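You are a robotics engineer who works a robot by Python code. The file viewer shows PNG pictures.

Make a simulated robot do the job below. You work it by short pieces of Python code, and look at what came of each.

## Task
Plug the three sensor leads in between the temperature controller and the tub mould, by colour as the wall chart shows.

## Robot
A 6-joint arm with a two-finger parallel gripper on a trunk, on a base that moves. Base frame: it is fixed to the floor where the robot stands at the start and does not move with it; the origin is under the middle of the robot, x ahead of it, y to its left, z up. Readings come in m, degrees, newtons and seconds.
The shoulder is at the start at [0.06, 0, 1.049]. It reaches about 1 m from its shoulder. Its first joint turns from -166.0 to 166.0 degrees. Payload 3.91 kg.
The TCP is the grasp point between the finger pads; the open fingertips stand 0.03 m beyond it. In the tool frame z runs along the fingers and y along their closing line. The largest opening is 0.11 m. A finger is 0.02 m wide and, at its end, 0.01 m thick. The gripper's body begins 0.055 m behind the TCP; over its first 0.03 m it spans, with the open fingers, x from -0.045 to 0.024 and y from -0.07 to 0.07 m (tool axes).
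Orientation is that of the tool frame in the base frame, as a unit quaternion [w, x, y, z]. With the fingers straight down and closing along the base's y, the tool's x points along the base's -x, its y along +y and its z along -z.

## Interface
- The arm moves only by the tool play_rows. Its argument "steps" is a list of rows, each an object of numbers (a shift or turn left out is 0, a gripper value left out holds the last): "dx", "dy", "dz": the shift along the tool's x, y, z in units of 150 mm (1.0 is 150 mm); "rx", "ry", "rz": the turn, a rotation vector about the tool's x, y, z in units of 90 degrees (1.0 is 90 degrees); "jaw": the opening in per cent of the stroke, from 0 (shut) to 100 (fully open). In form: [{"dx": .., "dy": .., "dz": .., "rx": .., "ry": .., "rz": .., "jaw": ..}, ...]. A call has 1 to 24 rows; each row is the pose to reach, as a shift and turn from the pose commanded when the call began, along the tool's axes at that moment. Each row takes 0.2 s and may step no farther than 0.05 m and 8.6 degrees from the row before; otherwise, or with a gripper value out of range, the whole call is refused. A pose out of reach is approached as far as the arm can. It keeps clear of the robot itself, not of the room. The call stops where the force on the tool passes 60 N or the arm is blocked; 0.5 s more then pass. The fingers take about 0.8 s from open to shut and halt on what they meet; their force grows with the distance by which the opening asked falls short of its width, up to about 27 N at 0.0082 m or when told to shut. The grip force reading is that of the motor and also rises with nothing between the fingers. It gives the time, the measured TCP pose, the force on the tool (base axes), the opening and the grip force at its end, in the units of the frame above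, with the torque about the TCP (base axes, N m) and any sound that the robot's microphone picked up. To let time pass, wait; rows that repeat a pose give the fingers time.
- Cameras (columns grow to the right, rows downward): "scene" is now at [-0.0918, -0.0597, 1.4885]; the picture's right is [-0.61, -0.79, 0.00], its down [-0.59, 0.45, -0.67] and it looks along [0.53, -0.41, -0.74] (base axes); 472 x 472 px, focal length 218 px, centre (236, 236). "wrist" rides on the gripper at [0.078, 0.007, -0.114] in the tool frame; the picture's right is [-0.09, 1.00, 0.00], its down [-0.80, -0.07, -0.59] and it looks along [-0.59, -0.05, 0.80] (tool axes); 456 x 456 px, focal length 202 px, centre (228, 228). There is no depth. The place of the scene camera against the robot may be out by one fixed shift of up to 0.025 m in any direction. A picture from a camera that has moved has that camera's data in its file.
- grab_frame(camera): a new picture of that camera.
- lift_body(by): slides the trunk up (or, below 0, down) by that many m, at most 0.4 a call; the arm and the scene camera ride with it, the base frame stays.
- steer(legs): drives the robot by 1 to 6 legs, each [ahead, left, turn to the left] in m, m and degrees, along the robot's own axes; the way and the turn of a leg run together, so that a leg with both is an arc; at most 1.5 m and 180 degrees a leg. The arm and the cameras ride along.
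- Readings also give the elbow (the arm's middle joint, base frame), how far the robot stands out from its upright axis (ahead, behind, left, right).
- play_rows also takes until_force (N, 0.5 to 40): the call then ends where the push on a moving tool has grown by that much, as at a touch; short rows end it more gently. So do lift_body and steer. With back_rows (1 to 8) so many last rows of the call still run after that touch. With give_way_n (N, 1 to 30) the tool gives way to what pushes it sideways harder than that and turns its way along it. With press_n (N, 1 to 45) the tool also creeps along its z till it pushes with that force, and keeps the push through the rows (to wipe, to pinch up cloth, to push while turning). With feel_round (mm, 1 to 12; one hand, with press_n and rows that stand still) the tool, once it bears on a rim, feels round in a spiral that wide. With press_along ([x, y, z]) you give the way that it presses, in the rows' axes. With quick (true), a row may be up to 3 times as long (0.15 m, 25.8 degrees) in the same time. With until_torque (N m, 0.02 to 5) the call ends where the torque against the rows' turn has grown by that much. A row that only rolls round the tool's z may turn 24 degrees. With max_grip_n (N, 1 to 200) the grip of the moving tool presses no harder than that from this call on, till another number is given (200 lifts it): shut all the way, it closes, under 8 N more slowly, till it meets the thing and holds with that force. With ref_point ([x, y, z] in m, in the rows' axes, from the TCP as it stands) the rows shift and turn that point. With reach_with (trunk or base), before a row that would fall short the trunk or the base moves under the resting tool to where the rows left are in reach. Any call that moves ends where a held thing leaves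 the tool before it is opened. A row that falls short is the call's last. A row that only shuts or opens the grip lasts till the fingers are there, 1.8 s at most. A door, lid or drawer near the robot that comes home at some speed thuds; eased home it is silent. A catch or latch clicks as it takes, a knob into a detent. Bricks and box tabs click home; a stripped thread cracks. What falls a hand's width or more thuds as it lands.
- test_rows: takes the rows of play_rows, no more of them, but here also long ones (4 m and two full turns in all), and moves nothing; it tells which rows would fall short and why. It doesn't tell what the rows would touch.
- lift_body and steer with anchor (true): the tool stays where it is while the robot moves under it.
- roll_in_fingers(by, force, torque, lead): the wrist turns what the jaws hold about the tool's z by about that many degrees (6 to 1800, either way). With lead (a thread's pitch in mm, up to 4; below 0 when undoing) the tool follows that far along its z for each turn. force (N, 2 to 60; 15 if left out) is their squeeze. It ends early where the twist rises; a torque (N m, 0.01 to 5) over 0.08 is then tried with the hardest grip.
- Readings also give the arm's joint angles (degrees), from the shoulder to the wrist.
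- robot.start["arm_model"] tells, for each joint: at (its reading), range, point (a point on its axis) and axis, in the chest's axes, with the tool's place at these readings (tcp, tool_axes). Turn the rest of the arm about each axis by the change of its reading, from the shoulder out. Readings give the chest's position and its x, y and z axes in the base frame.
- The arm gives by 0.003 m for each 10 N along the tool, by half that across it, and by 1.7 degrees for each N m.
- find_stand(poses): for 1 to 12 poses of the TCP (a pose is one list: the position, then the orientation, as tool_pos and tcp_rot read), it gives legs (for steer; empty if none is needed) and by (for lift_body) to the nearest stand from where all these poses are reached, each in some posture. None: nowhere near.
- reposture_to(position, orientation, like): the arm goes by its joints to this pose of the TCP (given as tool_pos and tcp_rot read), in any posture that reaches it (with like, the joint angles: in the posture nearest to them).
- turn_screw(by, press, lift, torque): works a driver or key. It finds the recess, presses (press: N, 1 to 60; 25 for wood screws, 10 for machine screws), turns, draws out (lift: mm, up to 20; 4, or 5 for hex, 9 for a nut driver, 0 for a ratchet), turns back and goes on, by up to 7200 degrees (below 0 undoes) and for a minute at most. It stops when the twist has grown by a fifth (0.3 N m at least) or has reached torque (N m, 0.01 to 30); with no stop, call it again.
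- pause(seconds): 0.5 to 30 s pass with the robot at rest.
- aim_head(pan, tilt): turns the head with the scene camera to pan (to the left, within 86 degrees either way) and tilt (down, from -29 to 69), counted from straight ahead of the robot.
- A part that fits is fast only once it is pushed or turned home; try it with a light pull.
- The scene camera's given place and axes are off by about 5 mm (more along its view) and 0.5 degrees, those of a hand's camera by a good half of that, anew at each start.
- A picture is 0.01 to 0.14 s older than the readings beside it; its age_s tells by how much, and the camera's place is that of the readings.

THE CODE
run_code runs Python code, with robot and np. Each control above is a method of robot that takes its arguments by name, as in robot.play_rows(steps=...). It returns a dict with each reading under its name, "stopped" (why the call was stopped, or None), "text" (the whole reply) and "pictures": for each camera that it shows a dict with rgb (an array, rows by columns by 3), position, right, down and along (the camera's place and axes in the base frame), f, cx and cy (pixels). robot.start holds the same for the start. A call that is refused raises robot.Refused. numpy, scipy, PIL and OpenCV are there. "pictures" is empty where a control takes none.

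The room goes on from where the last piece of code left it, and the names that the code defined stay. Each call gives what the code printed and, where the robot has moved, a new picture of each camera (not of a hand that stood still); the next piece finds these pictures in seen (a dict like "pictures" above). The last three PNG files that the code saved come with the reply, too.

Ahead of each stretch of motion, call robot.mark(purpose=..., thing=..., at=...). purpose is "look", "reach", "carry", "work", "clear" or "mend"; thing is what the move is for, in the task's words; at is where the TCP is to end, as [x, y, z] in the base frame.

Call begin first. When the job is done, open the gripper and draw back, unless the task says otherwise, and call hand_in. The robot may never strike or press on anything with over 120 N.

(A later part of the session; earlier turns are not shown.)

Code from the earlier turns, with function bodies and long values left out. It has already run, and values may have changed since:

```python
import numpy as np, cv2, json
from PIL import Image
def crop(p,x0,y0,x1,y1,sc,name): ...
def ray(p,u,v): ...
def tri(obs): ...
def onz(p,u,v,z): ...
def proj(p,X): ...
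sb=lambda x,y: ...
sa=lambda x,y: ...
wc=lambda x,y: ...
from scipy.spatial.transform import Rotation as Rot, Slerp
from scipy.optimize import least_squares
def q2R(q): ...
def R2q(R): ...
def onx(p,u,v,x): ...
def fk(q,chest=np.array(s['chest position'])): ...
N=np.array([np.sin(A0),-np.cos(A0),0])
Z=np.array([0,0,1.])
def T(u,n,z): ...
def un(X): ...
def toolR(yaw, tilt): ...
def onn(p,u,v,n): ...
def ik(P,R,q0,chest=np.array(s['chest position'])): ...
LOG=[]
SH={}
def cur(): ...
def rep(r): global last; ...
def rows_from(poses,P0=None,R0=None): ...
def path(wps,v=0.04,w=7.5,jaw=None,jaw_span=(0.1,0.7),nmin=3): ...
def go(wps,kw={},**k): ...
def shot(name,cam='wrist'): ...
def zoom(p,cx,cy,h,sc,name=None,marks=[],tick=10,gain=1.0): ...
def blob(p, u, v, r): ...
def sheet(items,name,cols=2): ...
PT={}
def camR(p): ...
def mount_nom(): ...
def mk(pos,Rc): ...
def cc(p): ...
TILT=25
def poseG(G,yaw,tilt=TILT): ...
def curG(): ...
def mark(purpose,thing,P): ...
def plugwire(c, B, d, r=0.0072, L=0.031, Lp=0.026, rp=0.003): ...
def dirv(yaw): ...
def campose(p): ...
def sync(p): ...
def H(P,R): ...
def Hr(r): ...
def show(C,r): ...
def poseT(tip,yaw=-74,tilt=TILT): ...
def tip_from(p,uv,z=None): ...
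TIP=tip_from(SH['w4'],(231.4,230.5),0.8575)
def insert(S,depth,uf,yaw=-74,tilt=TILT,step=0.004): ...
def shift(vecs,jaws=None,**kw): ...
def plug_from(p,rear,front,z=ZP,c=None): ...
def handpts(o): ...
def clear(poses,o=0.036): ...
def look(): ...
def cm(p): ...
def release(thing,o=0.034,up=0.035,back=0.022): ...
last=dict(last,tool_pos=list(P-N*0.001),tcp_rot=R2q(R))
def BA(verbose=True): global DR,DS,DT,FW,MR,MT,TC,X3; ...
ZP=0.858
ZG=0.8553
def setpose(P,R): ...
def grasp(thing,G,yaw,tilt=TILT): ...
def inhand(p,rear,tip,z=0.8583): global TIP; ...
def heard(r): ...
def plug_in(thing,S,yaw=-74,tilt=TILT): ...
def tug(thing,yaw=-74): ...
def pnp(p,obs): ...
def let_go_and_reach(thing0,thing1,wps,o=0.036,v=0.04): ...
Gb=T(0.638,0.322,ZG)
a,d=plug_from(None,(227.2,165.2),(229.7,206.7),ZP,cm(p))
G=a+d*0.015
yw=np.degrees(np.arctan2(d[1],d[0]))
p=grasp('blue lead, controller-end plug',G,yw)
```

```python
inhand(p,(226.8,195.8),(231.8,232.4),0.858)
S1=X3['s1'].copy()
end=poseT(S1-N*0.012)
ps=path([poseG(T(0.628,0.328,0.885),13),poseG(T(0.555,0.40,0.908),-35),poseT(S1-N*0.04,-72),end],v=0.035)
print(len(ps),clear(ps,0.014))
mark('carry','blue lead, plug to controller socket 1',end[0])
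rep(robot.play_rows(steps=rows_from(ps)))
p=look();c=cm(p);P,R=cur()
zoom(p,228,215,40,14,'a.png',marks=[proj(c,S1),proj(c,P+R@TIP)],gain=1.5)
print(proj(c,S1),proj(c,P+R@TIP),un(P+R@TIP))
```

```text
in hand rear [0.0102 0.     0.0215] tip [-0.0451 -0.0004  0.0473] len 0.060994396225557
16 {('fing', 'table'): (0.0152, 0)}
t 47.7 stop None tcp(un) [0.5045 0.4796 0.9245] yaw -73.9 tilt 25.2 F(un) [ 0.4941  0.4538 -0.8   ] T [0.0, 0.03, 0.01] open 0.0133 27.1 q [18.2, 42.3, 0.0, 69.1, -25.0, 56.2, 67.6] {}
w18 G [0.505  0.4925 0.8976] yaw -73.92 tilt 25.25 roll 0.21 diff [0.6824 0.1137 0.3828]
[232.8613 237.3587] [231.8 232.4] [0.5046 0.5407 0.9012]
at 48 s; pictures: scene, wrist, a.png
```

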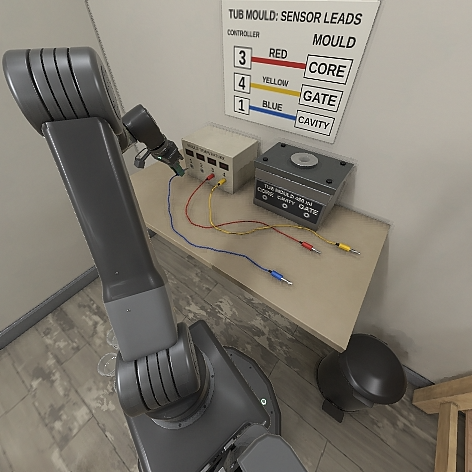

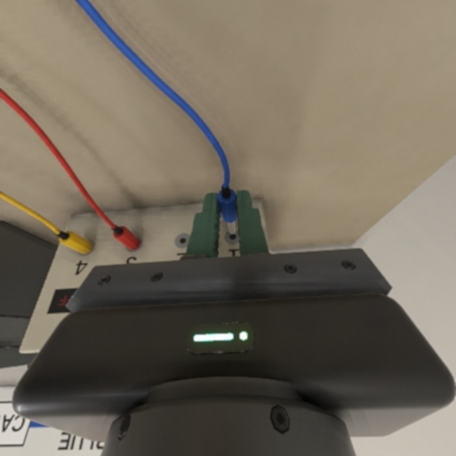

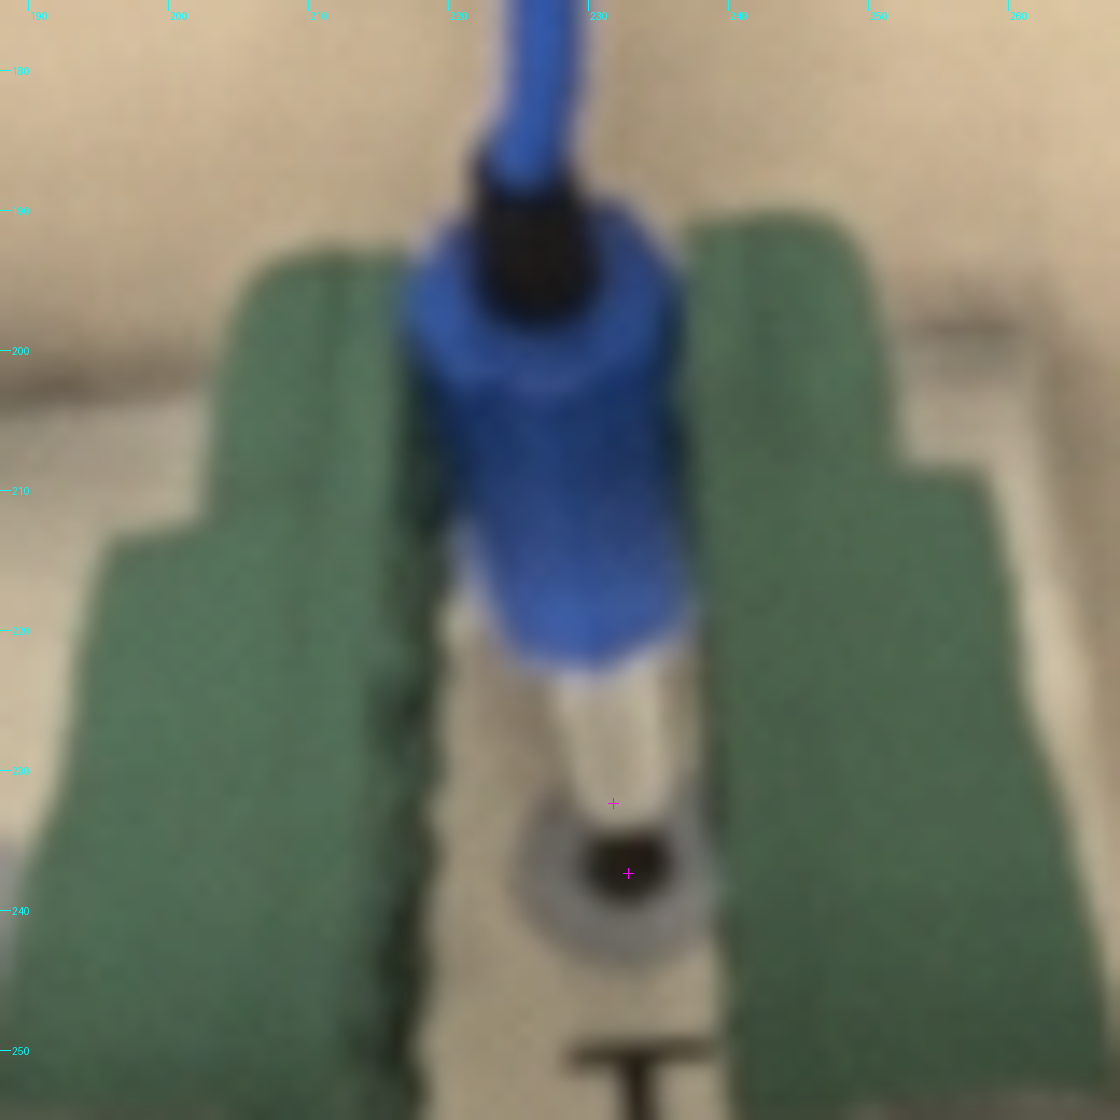

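```python
def tug(thing,yaw=-74):
    d=dirv(yaw);F=max(-np.array(LOG[-1]['force'])@d,0);L=F*0.00033
    mark('work',thing,cur()[0]-d*0.001)
    shift([-d*x for x in [L*0.6,L]+[L+0.0007*i for i in range(1,7)]],until_force=float(min(F+5,40)))
    return look()
S=onn(cm(p),232.7,236.8,X3['s1']@N);print(un(S))
p,ok=plug_in('blue lead, plug into controller socket 1',S)
ims=[zoom(p,228,215,35,10,gain=2)]
if ok:
    p=tug('blue lead, light pull at socket 1');ims.append(zoom(p,228,215,35,10,gain=2))
sheet(ims,'a.png')
shot('s4','scene');zoom(SH['s4'],270,225,100,6,'c.png')
```

```text
[0.5048 0.5536 0.9   ]
t 49.6 stop None tcp(un) [0.5052 0.5092 0.9244] yaw -74.3 tilt 24.5 F(un) [ 0.2784 -3.8733 -1.    ] T [0.15, 0.07, -0.01] open 0.0133 26.8 q [20.6, 45.0, 0.0, 64.0, -23.3, 58.1, 64.0] {}
[]
t 51.2 stop None tcp(un) [0.5054 0.526  0.9236] yaw -74.5 tilt 24.5 F(un) [-1.0901 -9.2591  0.3   ] T [0.15, 0.08, 0.0] open 0.0132 26.4 q [21.8, 46.6, 0.0, 61.1, -22.6, 59.0, 62.2] {}
[]
w19 G [0.5059 0.5377 0.896 ] yaw -74.45 tilt 24.47 roll -0.10 diff [ 1.3675 -1.4669 -0.6852]
tip-socket [ 0.3572 32.2928 -1.1031]
at 51 s; pictures: scene, wrist, a.png, c.png
```

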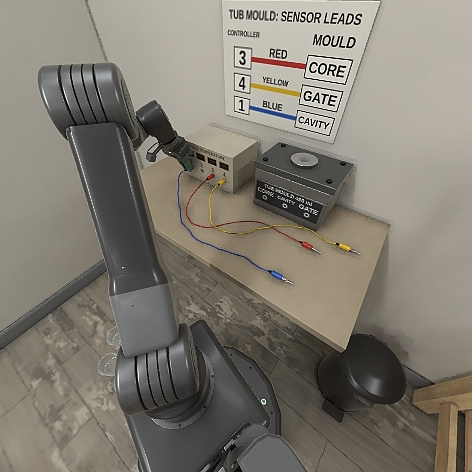

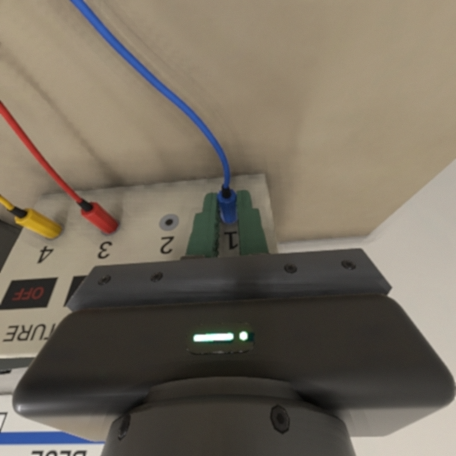

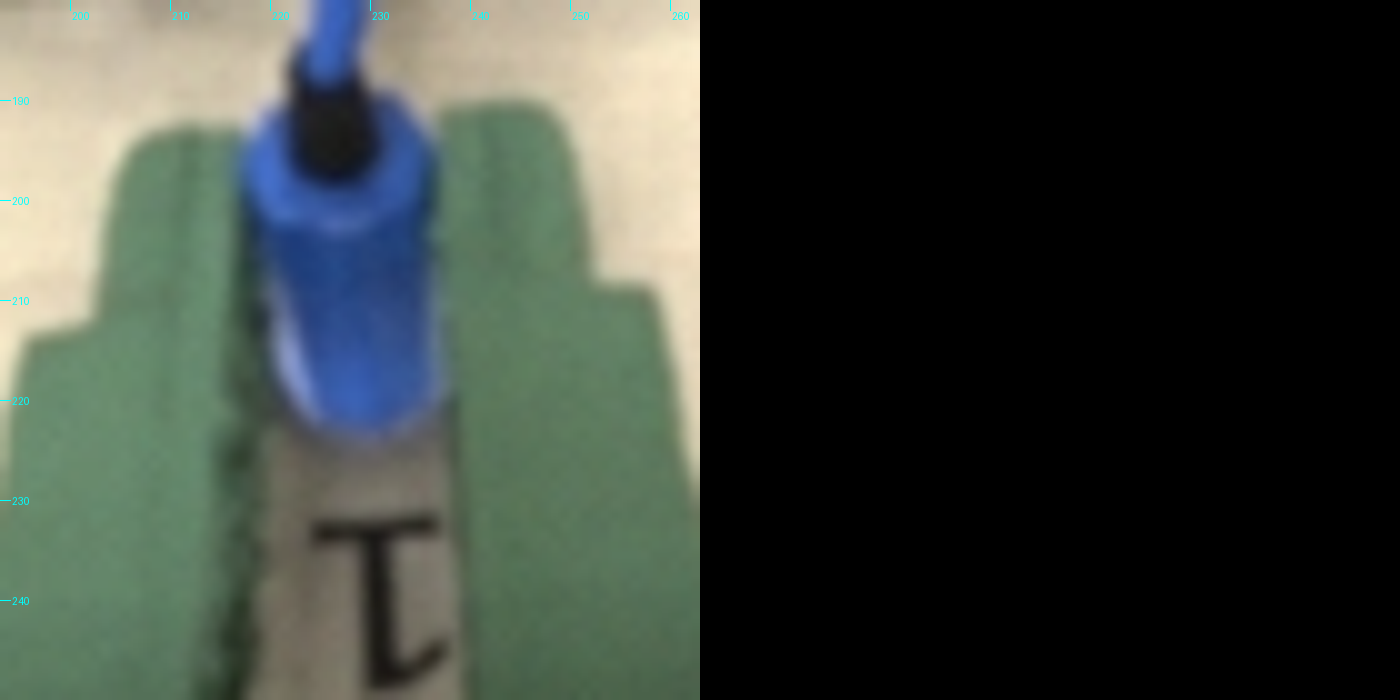

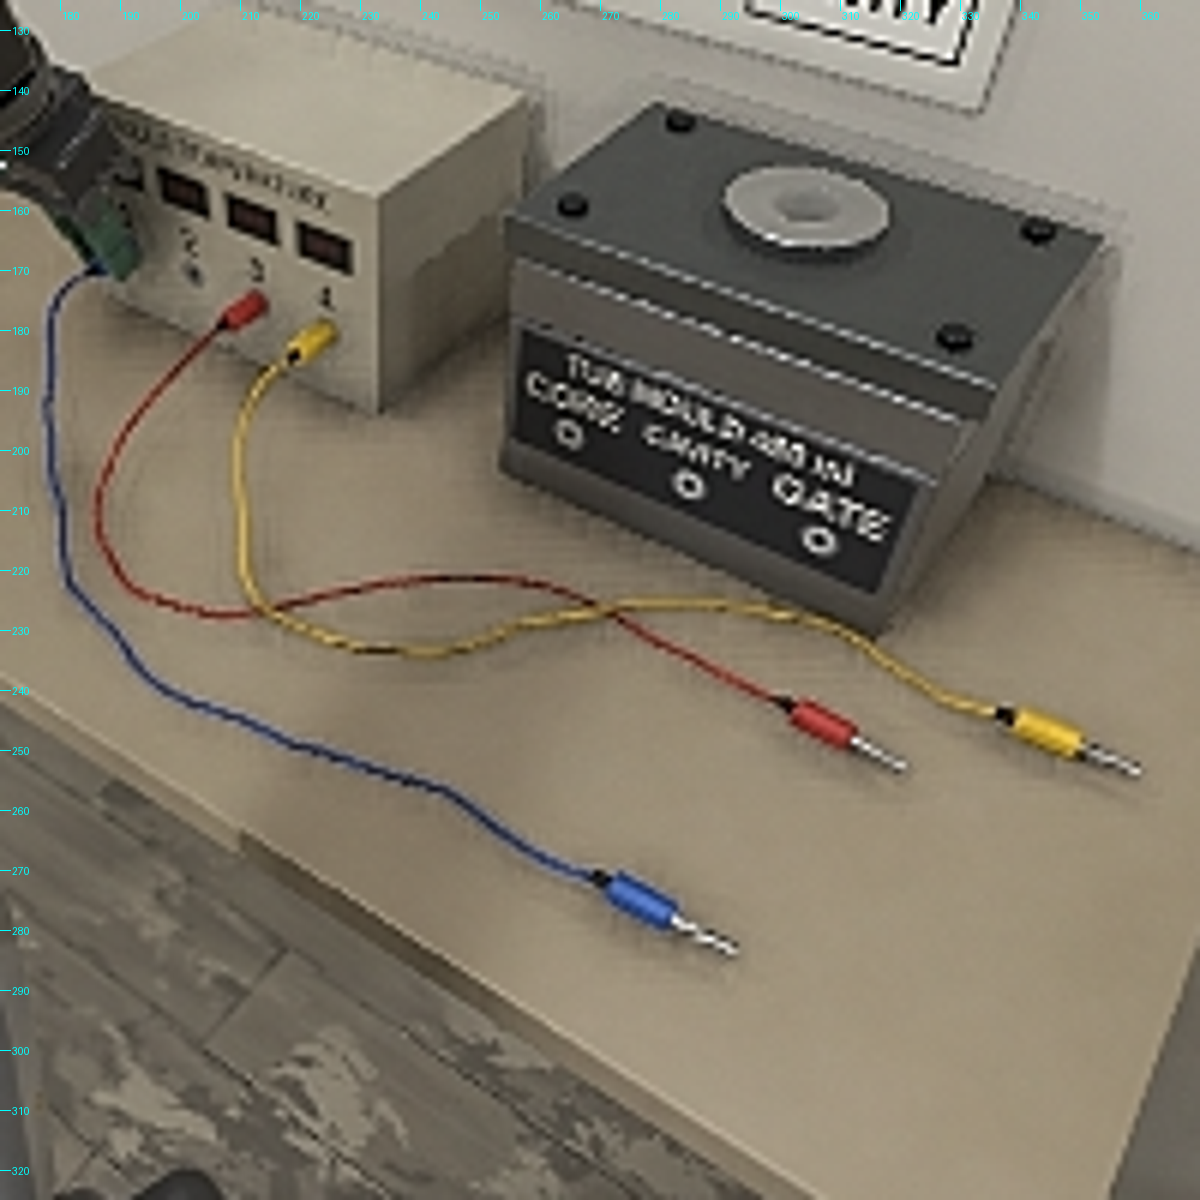

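```python
mark('work','blue lead, plug into controller socket 1',cur()[0]+N*0.002)
r=shift([N*0.001*i for i in range(1,6)],until_force=15)
p=look();P,R=cur();print('tip-socket',un(P+R@TIP-S)*1000)
ims=[zoom(p,228,215,35,10,gain=2)]
if heard(r):
    p=tug('blue lead, light pull at socket 1');ims.append(zoom(p,228,215,35,10,gain=2))
sheet(ims,'a.png')
```

```text
t 52.4 stop None tcp(un) [0.5058 0.5277 0.9227] yaw -74.5 tilt 24.3 F(un) [ -3.3915 -15.7448   1.6   ] T [0.22, 0.11, -0.06] open 0.0132 27.2 q [22.0, 46.9, 0.0, 60.4, -22.4, 59.5, 61.8] {}
['heard: snap']
w20 G [0.5056 0.5395 0.8956] yaw -74.50 tilt 24.30 roll -0.23 diff [-0.0537 -1.0778  0.4733]
tip-socket [-0.0129 34.101  -1.6086]
t 54.2 stop None tcp(un) [0.5056 0.5272 0.9232] yaw -74.4 tilt 25.2 F(un) [ 1.6668  9.4245 -0.7   ] T [-0.15, -0.1, 0.06] open 0.0132 26.7 q [21.6, 46.3, 0.0, 62.0, -23.5, 57.9, 62.9] {}
[]
w21 G [0.5057 0.5396 0.8955] yaw -74.36 tilt 25.19 roll 0.14 diff [ 0.2615 -0.7099 -1.1106]
at 54 s; pictures: scene, wrist, a.png
```

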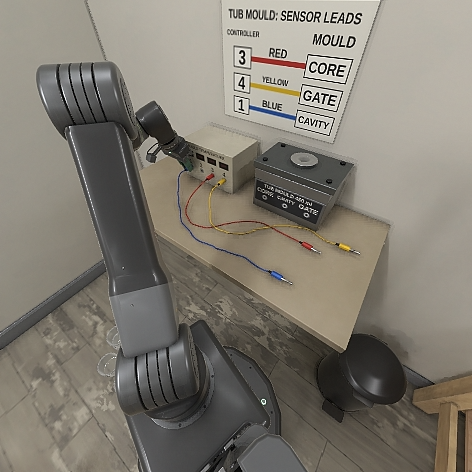

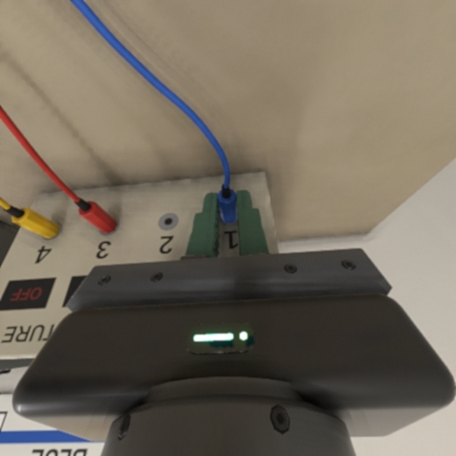

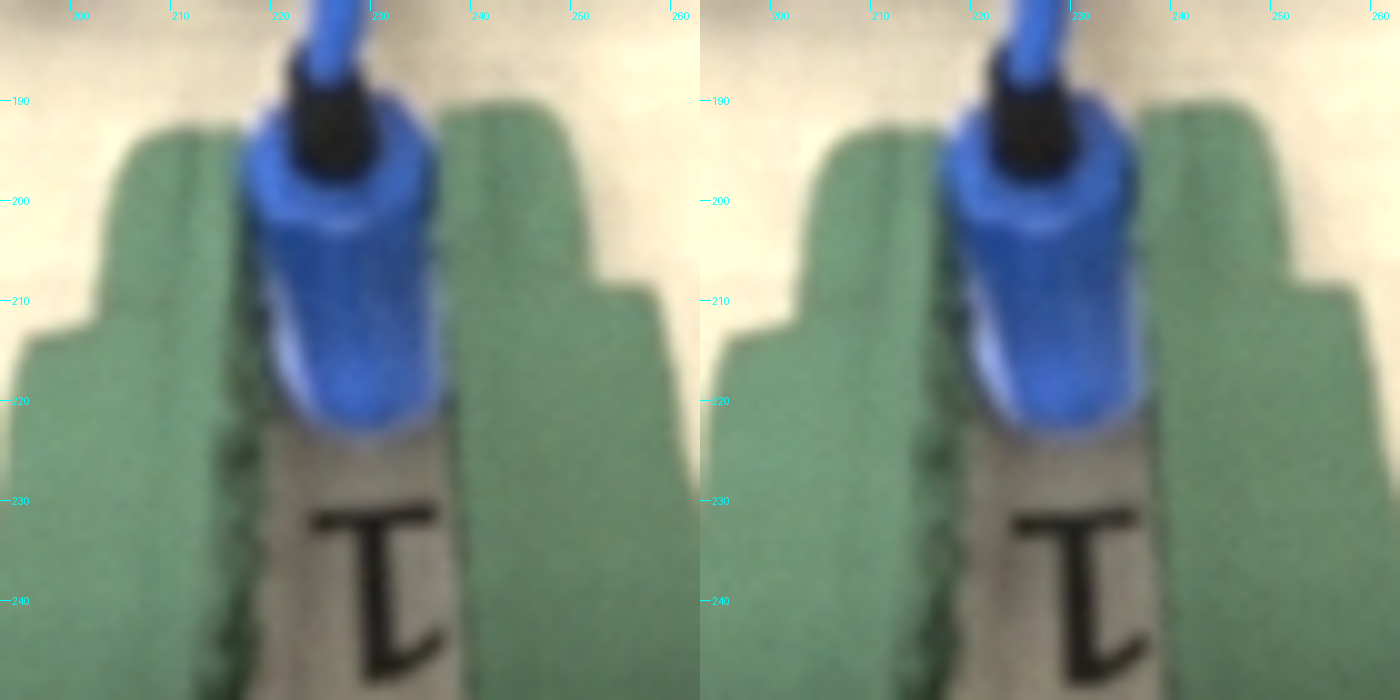

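```python
shot('s5','scene')
sc_=SH['s5']
sheet([zoom(sc_,312,247,20,16,tick=5),zoom(sc_,348,248,20,16,tick=5),zoom(sc_,280,277,20,16,tick=5),zoom(sc_,286,207,28,12,tick=5)],'a.png')
# scene camera fit from the earlier picture s2, where all four sockets show
s2=SH['s2']
ob=[(X3['s1'],blob(s2,191.5,166,2.2)),(X3['s2'],blob(s2,202,170.5,2.2)),(X3['s3'],blob(s2,212.8,175,2.2)),(X3['s4'],blob(s2,224.3,180,2.2)),(X3['core'],(264.5,197.3)),(T(0.489,0.4436,0.858),(176,189.7))]
def scam(p,x): 
    Rc=camR(p)@Rot.from_rotvec(x[3:]).as_matrix();return dict(position=p['position']+x[:3],right=Rc[:,0],down=Rc[:,1],along=Rc[:,2],f=p['f'],cx=236,cy=236)
f=lambda x:np.r_[x[:3]/0.015,x[3:]/np.radians(0.5),np.ravel([proj(scam(s2,x),X)-uv for X,uv in ob])/0.4]
r=least_squares(f,np.zeros(6),x_scale=1e-3);XS=r.x;print(XS,r.fun[6:]*0.4)
c=scam(s2,XS)
for n_,uv in dict(cav=(284.5,205.7),gate=(306.2,214.8)).items(): print(n_,un(onz(c,*uv,0.901)),un(onn(c,*uv,0.553)))
print(un(onz(cm(SH['w12']) if False else DS['w5'],*PT['cav'][0][1:],0.9016)))
```

```text
[ 0.0031  0.0058 -0.0022  0.0009  0.0001 -0.0003] [ 0.0448 -0.0781  0.0325 -0.1825  0.1567  0.0257  0.0155 -0.1089 -0.1574
  0.0454 -0.0878  0.2965]
cav [0.0971 0.5548 0.901 ] [0.0964 0.553  0.9026]
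gate [0.0235 0.5558 0.901 ] [0.0228 0.553  0.9034]
[0.0968 0.553  0.9016]
at 54 s; pictures: a.png
```

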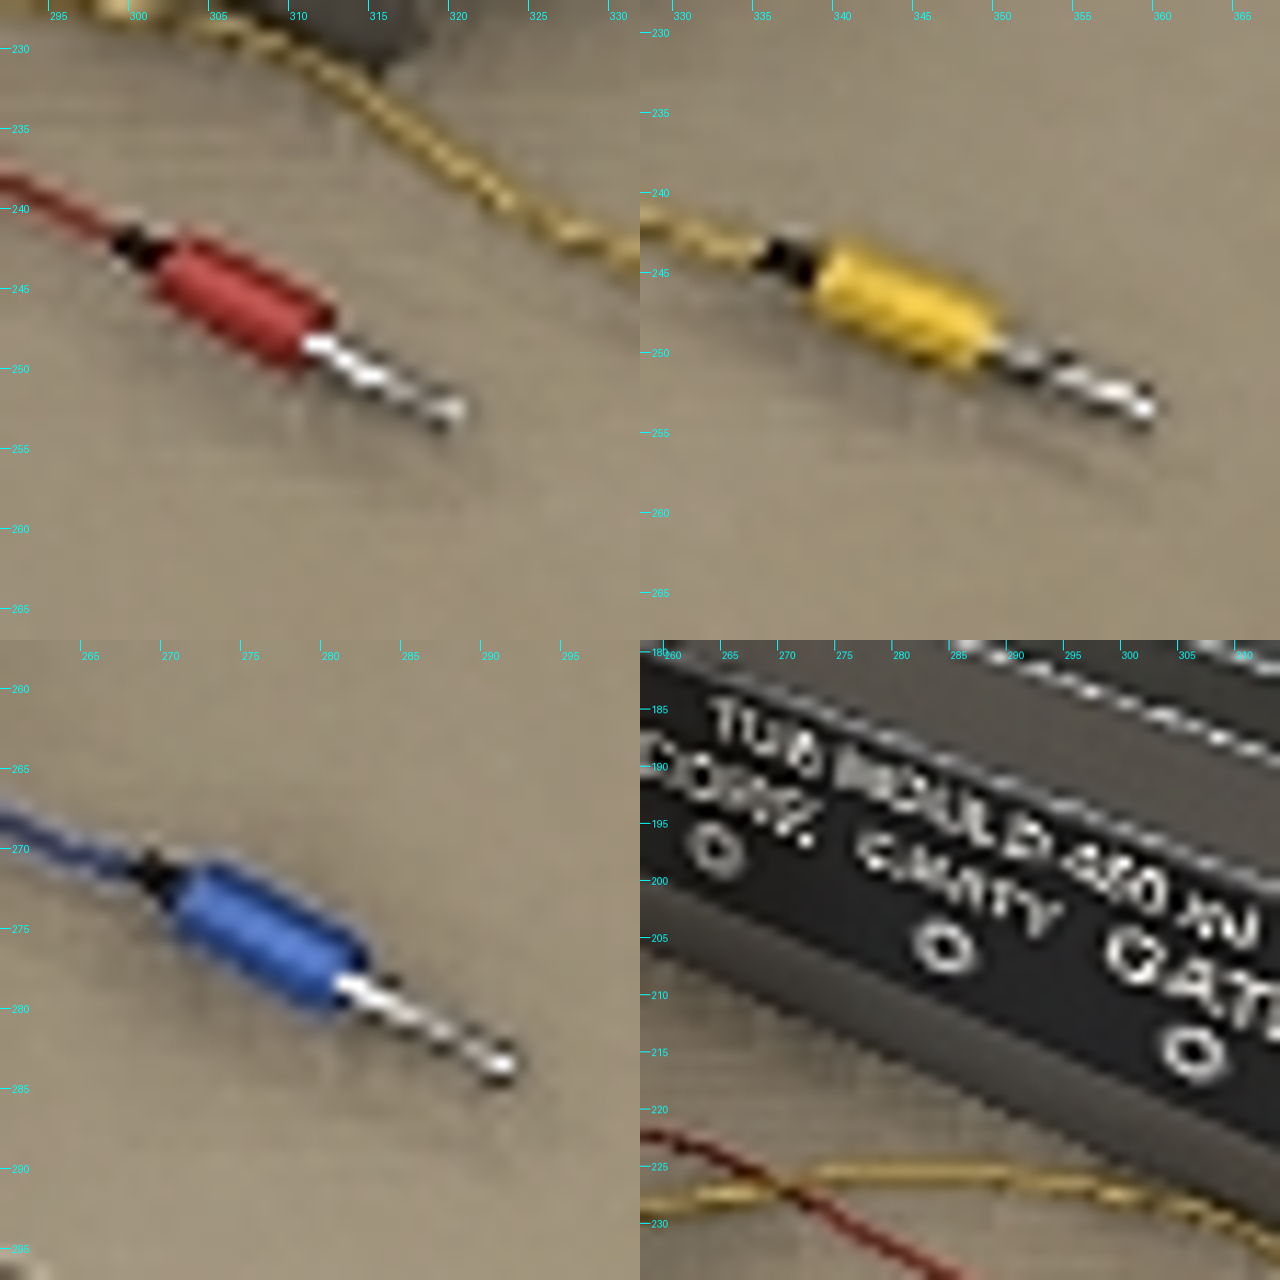

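```python
c=scam(sc_,XS)
RP={}
for n_,(a,b) in dict(red=((302.0,243.4),(321,253)),yel=((339.2,245.1),(360.2,253.7)),blu=((271.3,272.7),(292.2,283.8))).items():
    a,d=plug_from(None,a,b,ZP,c);G=a+d*0.015;G[2]=ZG;yw=np.degrees(np.arctan2(d[1],d[0]));RP[n_]=(G,yw);print(n_,un(G),yw)
    for dy in(0,5,10,15,20,25): print('   ',dy,{k:v[0] for k,v in clear([poseG(G,yw+dy)]).items() if k[1]!='table'})
for n_,uv in dict(tl=(254,160.7),tr=(336,189.2),bl=(253,203.5),br=(315.5,231.3),tb=(354,164.5)).items(): print(n_,un(onn(c,*uv,0.553)),un(onz(c,*uv,0.851 if n_[0]=='b' else 1.012)))
```

```text
rear [-0.0072  0.4821  0.858 ] front [-0.066   0.4811  0.858 ] len 0.0589 yaw -165.0
red [-0.0222  0.4819  0.8553] -164.9891738731601
    0 {('fing', 'mould'): 0.0283, ('body', 'mould'): 0.0077, ('cyl', 'mould'): 0.0241, ('cam', 'mould'): 0.0301}
    5 {('fing', 'mould'): 0.0292, ('body', 'mould'): 0.0089, ('cyl', 'mould'): 0.0293}
    10 {('fing', 'mould'): 0.0297, ('body', 'mould'): 0.0091, ('cyl', 'mould'): 0.0345}
    15 {('fing', 'mould'): 0.0304, ('body', 'mould'): 0.0097, ('cyl', 'mould'): 0.04}
    20 {('fing', 'mould'): 0.0314, ('body', 'mould'): 0.0107}
    25 {('fing', 'mould'): 0.0326, ('body', 'mould'): 0.0122}
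rear [-0.0977  0.541   0.858 ] front [-0.1564  0.5448  0.858 ] len 0.0588 yaw -160.3
yel [-0.1127  0.5419  0.8553] -160.25816752429606
    0 {('fing', 'mould'): 0.0304, ('body', 'mould'): -0.0076, ('cyl', 'mould'): -0.0175, ('cam', 'mould'): -0.0199}
    5 {('fing', 'mould'): 0.0276, ('body', 'mould'): -0.0119, ('cyl', 'mould'): -0.0111, ('cam', 'mould'): -0.0102}
    10 {('fing', 'mould'): 0.0251, ('body', 'mould'): -0.0154, ('cyl', 'mould'): -0.0111, ('cam', 'mould'): -0.0005}
    15 {('fing', 'mould'): 0.023, ('body', 'mould'): -0.0183, ('cyl', 'mould'): -0.0057, ('cam', 'mould'): 0.0093}
    20 {('fing', 'mould'): 0.0214, ('body', 'mould'): -0.0146, ('cyl', 'mould'): -0.0016, ('cam', 'mould'): 0.0191}
    25 {('fing', 'mould'): 0.0202, ('body', 'mould'): -0.0096, ('cyl', 'mould'): 0.0038, ('cam', 'mould'): 0.0288}
rear [0.0143 0.3401 0.858 ] front [-0.0451  0.3429  0.858 ] len 0.0595 yaw -161.3
blu [-0.0007  0.3408  0.8553] -161.27919217135977
    0 {}
    5 {}
    10 {}
    15 {}
    20 {}
    25 {}
tl [0.2202 0.553  1.0161] [0.2241 0.5594 1.012 ]
tr [-0.0288  0.553   1.0189] [-0.0273  0.5638  1.012 ]
bl [0.2127 0.553  0.8553] [0.2154 0.5575 0.851 ]
br [-0.0196  0.553   0.8577] [-0.0185  0.5601  0.851 ]
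tb [-0.0447  0.553   1.0928] [-0.0276  0.7178  1.012 ]
at 54 s; pictures: none, as the robot has not moved
```

```python
sheet([zoom(SH['w13'],70,280,100,4,gain=1.8,tick=20),zoom(SH['w5'],70,300,100,4,gain=1.8,tick=20)],'a.png')
sheet([zoom(SH['s5'],325,200,45,8,gain=1.3),zoom(SH['s0'],312,230,45,8,gain=1.3)],'b.png')
zoom(SH['s3'],200,155,45,12,'c.png',gain=1.8)
for uv in[(101,455),(354,455),(108,432),(349,425)]:
    o,d=ray(TC,*uv);t=-(o[:2]@d[:2])/(d[:2]@d[:2]);X=o+t*d;print(uv,X,np.linalg.norm(X[:2]))
for n,uv in dict(barL=(94,266),barR=(361,249),barL2=(67,305),barR2=(392,288),blkL=(72,314),blkR=(392,298),blkL2=(13,402),blkR2=(454,390),blkLfar=(75,436),blkRfar=(380,436)).items():
    print(n,onx(TC,*uv,0.024),onx(TC,*uv,0.02))
```

```text
(101, 455) [ 0.0149 -0.0279 -0.1091] 0.0316635100789095
(354, 455) [ 0.0093  0.03   -0.1091] 0.03142598802582801
(108, 432) [ 0.0151 -0.028  -0.1054] 0.03182919636995208
(349, 425) [ 0.0101  0.031  -0.1042] 0.032570392594821966
barL [ 0.024  -0.0538 -0.0572] [ 0.02   -0.0581 -0.0532]
barR [ 0.024   0.0536 -0.0577] [ 0.02    0.0568 -0.0537]
barL2 [ 0.024  -0.0535 -0.0752] [ 0.02   -0.0578 -0.0724]
barR2 [ 0.024   0.0538 -0.0757] [ 0.02    0.057  -0.0729]
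blkL [ 0.024  -0.0494 -0.0787] [ 0.02   -0.0534 -0.0762]
blkR [ 0.024   0.0517 -0.0791] [ 0.02    0.0547 -0.0766]
blkL2 [ 0.024  -0.0497 -0.1013] [ 0.02   -0.0537 -0.1003]
blkR2 [ 0.024   0.0504 -0.1013] [ 0.02    0.0534 -0.1004]
blkLfar [ 0.024  -0.0302 -0.1072] [ 0.02   -0.0329 -0.1067]
blkRfar [ 0.024   0.0314 -0.108 ] [ 0.02    0.0331 -0.1075]
at 54 s; pictures: a.png, b.png, c.png
```

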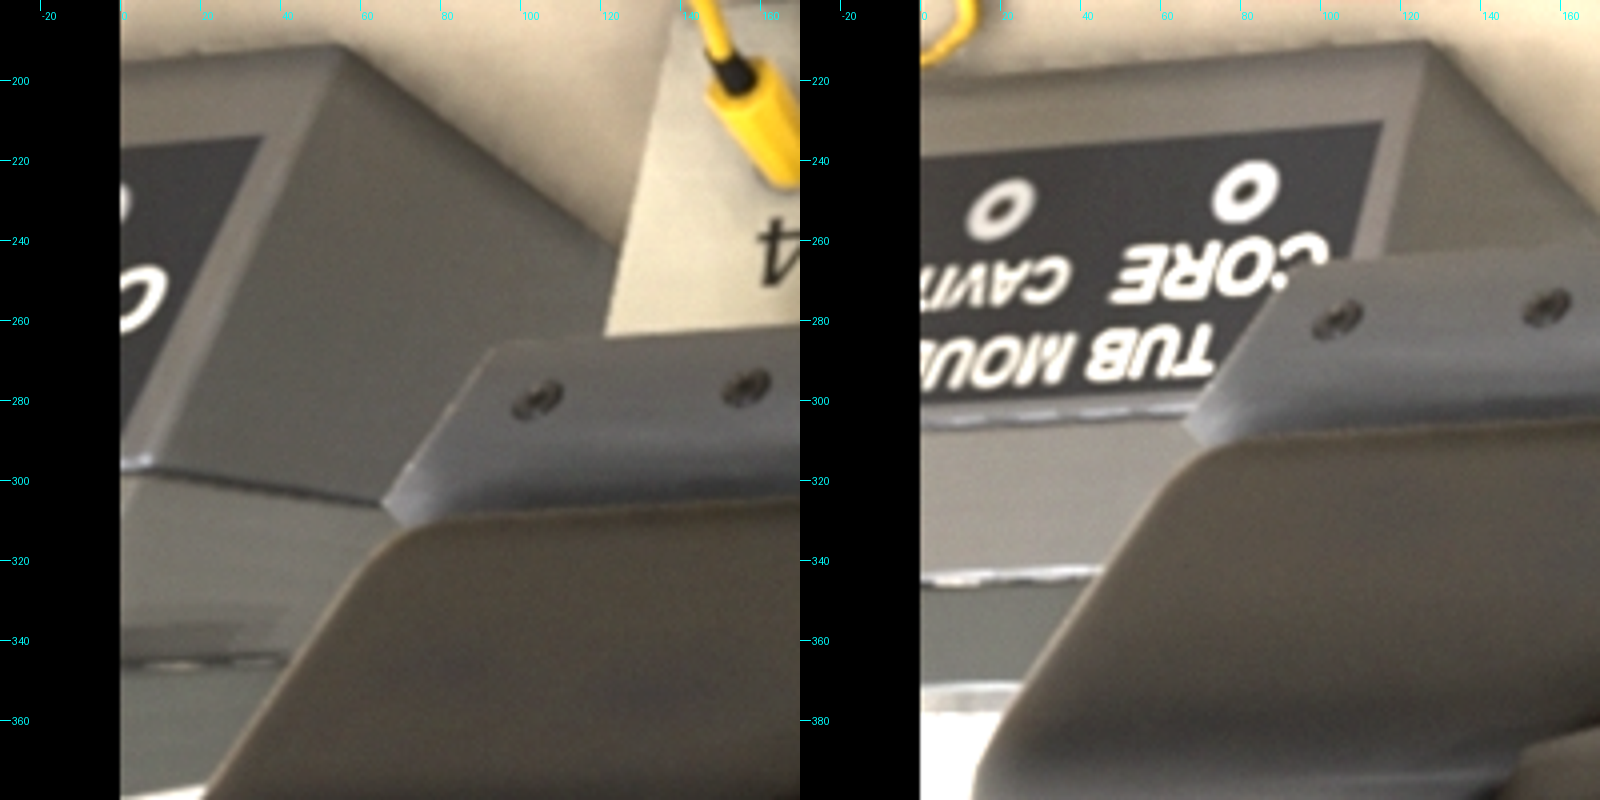

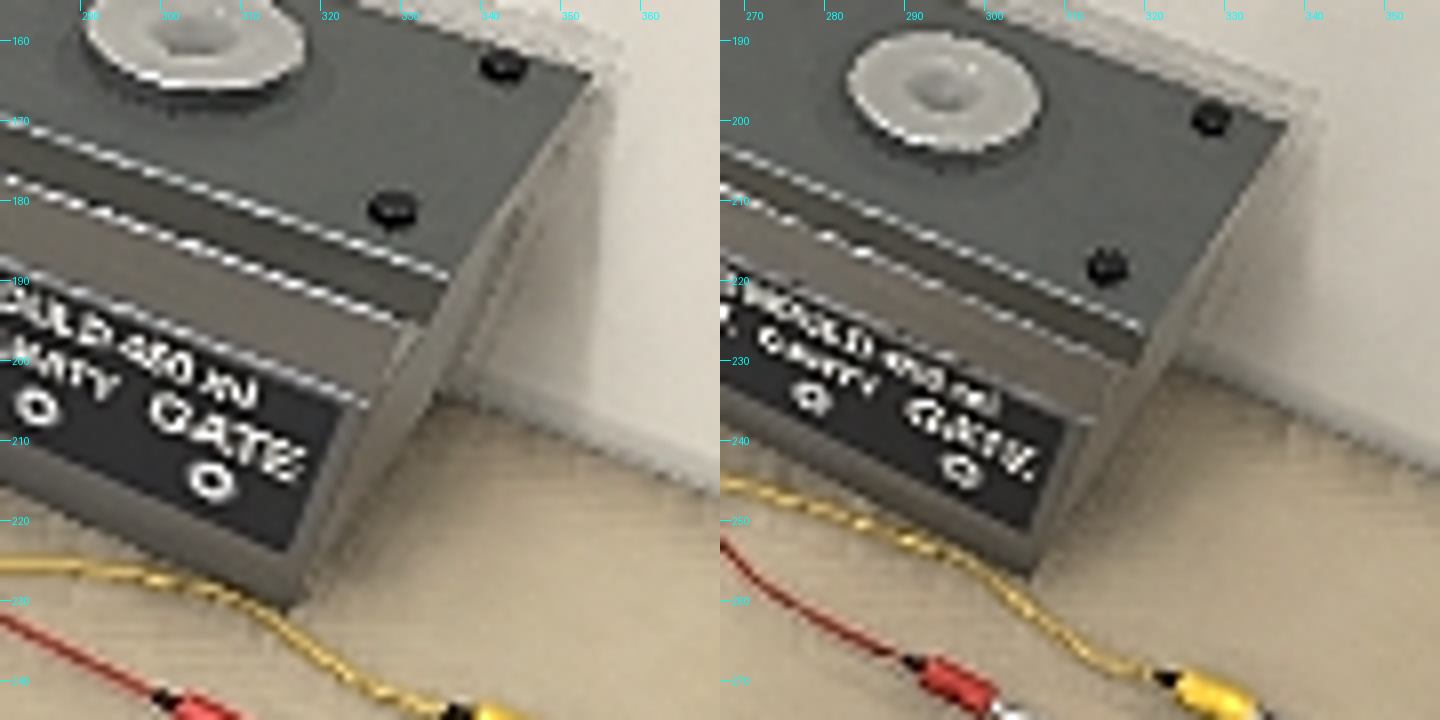

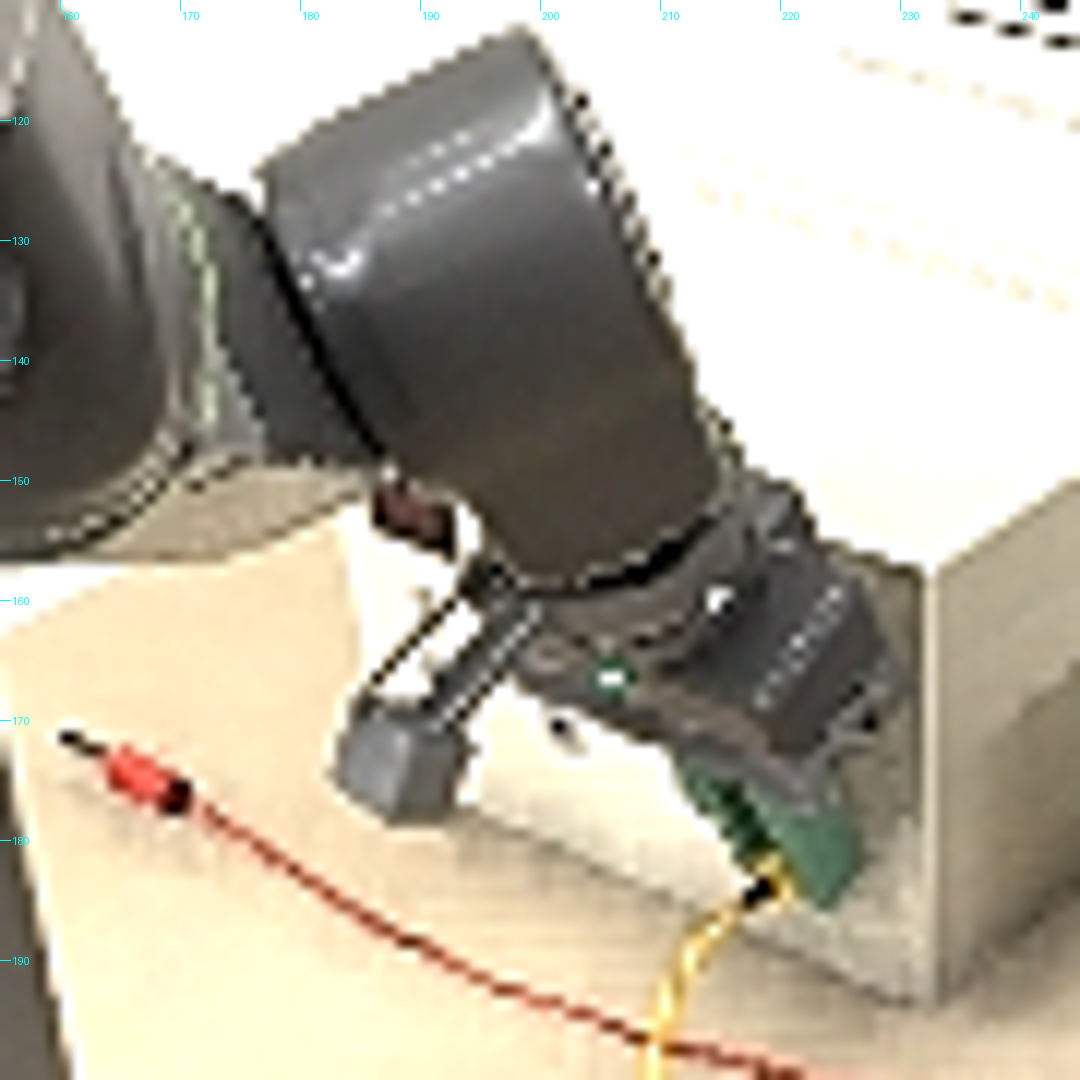

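```python
print(un(onz(DS['w5'],127,210,0.851)),un(onz(cm(SH['w13']),56,191,0.851)),un(onn(cm(SH['w13']),8,296,0.553)),un(onn(DS['w5'],10,305,0.553)),un(onn(DS['w5'],10,372,0.555)),un(onn(DS['w5'],10,344,0.555)))
X,e=tri([(scam(SH['s5'],XS),336.3,189.5),(scam(SH['s0'],XS),320,226)]);print(un(X),e)
def handpts(o):
    g=lambda xs,ys,zs:np.array(np.meshgrid(xs,ys,zs)).reshape(3,-1).T
    L=np.linspace
    f=g([-.0095,.0095],[-o/2-.009,-o/2,o/2,o/2+.009],L(.005,.03,4));f2=g([-.011,.011],[-o/2-.02,o/2+.02],L(-.055,.005,6))
    b=g(L(-.045,.024,12),L(-.055,.055,23),L(-.104,-.055,9))
    cy=np.array([[r*np.cos(t),r*np.sin(t),z] for t in L(0,6.28,36) for z in L(-.25,-.104,30) for r in [0.035 if z>-0.16 else 0.048]])
    cam=g(L(.066,.11,6),L(-.014,.03,6),L(-.15,-.10,6))
    return dict(fing=np.vstack([f,f2]),body=b,cyl=cy,cam=cam)
BOX=dict(ctrl=([.304,.554,.8],[.540,.75,.999]),mould=([-.022,.553,.8],[.217,.75,1.0]),mtop=([-.029,.553,.992],[.225,.75,1.018]),table=([-.25,.26,.8],[.75,.76,.8505]))
def poseG(G,yaw,tilt=TILT,roll=0):
    R=Rot.from_rotvec(dirv(yaw)*np.radians(roll)).as_matrix()@toolR(yaw,tilt);return (np.array(G)-R[:,2]*0.03,R)
G,yw=RP['yel']
print(un(poseG(G,yw,25,8)[0]-poseG(G,yw,25,0)[0]))
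for tilt in(25,22,20):
  for roll in(0,5,8):
    out=[]
    for dy in(0,10,15,20):
        cl=clear([poseG(G,yw+dy,tilt,roll)],0.032);out.append({k[0]:v[0] for k,v in sorted(cl.items(),key=lambda kv:-kv[1][0]) if k[1]!='table' and v[0]<0.015})
    print(tilt,roll,out)
```

```text
[0.2109 0.558  0.851 ] [0.2113 0.5582 0.851 ] [0.2177 0.553  0.9604] [0.1135 0.553  0.9595] [0.14   0.555  1.0161] [0.1289 0.555  0.9943]
[-0.0264  0.5659  1.0101] [0.00159953689374148, 0.001599536893741476]
[-0.0002 -0.0038 -0.0003]
25 0 [{'body': 0.0089, 'cam': -0.0114, 'cyl': -0.0101}, {'cam': 0.0092, 'cyl': -0.0022, 'body': 0.0015}, {'cyl': 0.0027, 'body': -0.0012}, {'cyl': 0.0089, 'body': -0.0032}]
25 5 [{'body': 0.0095, 'cyl': -0.0025, 'cam': -0.0034}, {'cyl': 0.0097, 'body': 0.0039}, {'body': 0.002}, {'body': 0.0016}]
25 8 [{'body': 0.0099, 'cam': 0.0014, 'cyl': 0.0045}, {'body': 0.0053}, {'body': 0.004}, {'body': 0.0074}]
22 0 [{'body': 0.0148, 'cyl': -0.0061, 'cam': -0.0117}, {'cam': 0.008, 'body': 0.0073, 'cyl': -0.0002}, {'cyl': 0.0041, 'body': 0.0044}, {'cyl': 0.0093, 'body': 0.0022}]
22 5 [{'cyl': 0.0002, 'cam': -0.0033}, {'cyl': 0.0117, 'body': 0.0097}, {'body': 0.0077}, {'body': 0.0064}]
22 8 [{'cyl': 0.0079, 'cam': 0.0019}, {'body': 0.0112}, {'body': 0.0097}, {'body': 0.0102}]
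20 0 [{'cyl': -0.0032, 'cam': -0.0119}, {'body': 0.0112, 'cam': 0.0072, 'cyl': 0.0017}, {'cyl': 0.0062, 'body': 0.0083}, {'cyl': 0.0108, 'body': 0.006}]
20 5 [{'cyl': 0.0034, 'cam': -0.0031}, {'cyl': 0.0141, 'body': 0.0137}, {'body': 0.0116}, {'body': 0.0102}]
20 8 [{'cyl': 0.0108, 'cam': 0.0022}, {}, {'body': 0.0137}, {'body': 0.0133}]
at 54 s; pictures: none, as the robot has not moved
```

```python
G,yw=RP['yel'];Gy=G+dirv(yw)*(-0.001)
print(clear([poseG(Gy,yw+13,21,3)],0.03))
hov=poseG(Gy+T(-0.008,-0.008,0.03),yw+13,21,3)
print(clear([hov],0.03))
wps=[poseG(T(0.40,0.47,0.965),-88,24),poseG(T(0.10,0.465,0.965),-125,22),poseG(T(-0.10,0.50,0.925),yw+14,21,2),hov]
E,R=cur()[0]+Z*0.035-N*0.022,cur()[1]
ps=path([(E,R)]+wps,v=0.042);print(len(ps),clear(ps))
ch=np.array(last['chest position']);q=last['joint angles']
for i,x in enumerate(ps):
    q,e=ik(x[0],x[1],q,ch)
    if i%4==0 or i==len(ps)-1: print(np.round(q),round(e,4))
```

```text
{('fing', 'table'): (0.0001, 0), ('body', 'mould'): (0.0082, 0), ('body', 'mtop'): (0.0167, 0), ('cyl', 'mould'): (0.0163, 0), ('cyl', 'mtop'): (0.0102, 0), ('cam', 'mould'): (0.0185, 0), ('cam', 'mtop'): (0.0245, 0)}
{('fing', 'table'): (0.0301, 0), ('body', 'mould'): (0.0168, 0), ('body', 'mtop'): (0.0092, 0), ('cyl', 'mould'): (0.0322, 0), ('cyl', 'mtop'): (0.0242, 0), ('cam', 'mould'): (0.0265, 0), ('cam', 'mtop'): (0.0276, 0)}
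20 {('fing', 'ctrl'): (0.0151, 0), ('body', 'ctrl'): (0.0208, 0), ('body', 'mtop'): (0.0055, 18), ('body', 'mould'): (0.0168, 18), ('fing', 'mtop'): (0.0372, 17), ('cyl', 'mould'): (0.0322, 19), ('cyl', 'mtop'): (0.0242, 19), ('cam', 'mould'): (0.0265, 19), ('cam', 'mtop'): (0.0276, 19), ('fing', 'table'): (0.03, 19)}
[ 21.  45.   0.  62. -23.  59.  63.] 0.0
[ 22.  30.   0.  78. -24.  64.  76.] 0.0
[ 34.  20.   0.  92. -25.  64.  85.] 0.0
[ 53.  17.   0.  95. -24.  64.  84.] 0.0
[ 75.  23.   0.  93. -23.  57.  80.] 0.0
[ 79.  32.   0.  88. -24.  52.  82.] 0.0
at 54 s; pictures: none, as the robot has not moved
```

```python
hov=poseG(Gy+T(-0.014,-0.012,0.028),yw+13,21,3)
wps=[poseG(T(0.40,0.47,0.96),-88,24),poseG(T(0.10,0.46,0.96),-125,22),poseG(T(-0.105,0.49,0.915),yw+14,21,2),hov]
ps=path([(E,R)]+wps,v=0.042);cl=clear(ps,0.032);print(len(ps),cl)
assert min(v[0] for v in cl.values())>0.012
p=let_go_and_reach('blue lead','yellow lead, mould-end plug',wps,o=0.032,v=0.042)
zoom(p,215,175,45,12,'a.png')
Image.fromarray(p['rgb']).rotate(180).resize((1140,1140),Image.LANCZOS).save('b.png')
zoom(shot('s6','scene'),325,215,60,9,'c.png',gain=1.3)
```

```text
20 {('fing', 'ctrl'): (0.0151, 0), ('body', 'ctrl'): (0.0209, 0), ('body', 'mtop'): (0.0138, 18), ('body', 'mould'): (0.022, 18), ('fing', 'table'): (0.0281, 19), ('cyl', 'mtop'): (0.0309, 19), ('cyl', 'mould'): (0.0389, 19), ('cam', 'mould'): (0.0305, 19), ('cam', 'mtop'): (0.032, 19)}
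20 {('fing', 'ctrl'): (0.0152, 0), ('body', 'ctrl'): (0.0209, 0), ('body', 'mtop'): (0.0138, 18), ('body', 'mould'): (0.022, 18), ('fing', 'table'): (0.028, 19), ('cyl', 'mtop'): (0.0309, 19), ('cyl', 'mould'): (0.0389, 19), ('cam', 'mould'): (0.0305, 19), ('cam', 'mtop'): (0.032, 19)}
t 56.6 stop None tcp(un) [0.5057 0.5256 0.9238] yaw -74.4 tilt 24.8 F(un) [ 0.041   0.2198 -0.6   ] T [-0.01, 0.01, -0.03] open 0.0323 0.0 q [21.7, 46.5, 0.0, 61.5, -23.1, 58.7, 62.4] {}
w22 G [0.5052 0.5377 0.8959] yaw -74.34 tilt 24.76 roll -0.27 diff [-0.5814 -0.9384 -1.3595]
t 61.7 stop None tcp(un) [-0.1142  0.5236  0.9095] yaw -146.9 tilt 21.0 F(un) [-1.2093  0.5895 -0.2   ] T [0.0, 0.0, -0.01] open 0.0323 0.1 q [79.3, 31.7, 0.0, 88.6, -23.6, 51.0, 81.9] {}
w23 G [-0.1241  0.5276  0.8818] yaw -146.97 tilt 21.03 roll 3.11 diff [-0.4752 -1.1588  0.5336]
at 62 s; pictures: scene, wrist, a.png, b.png, c.png
```

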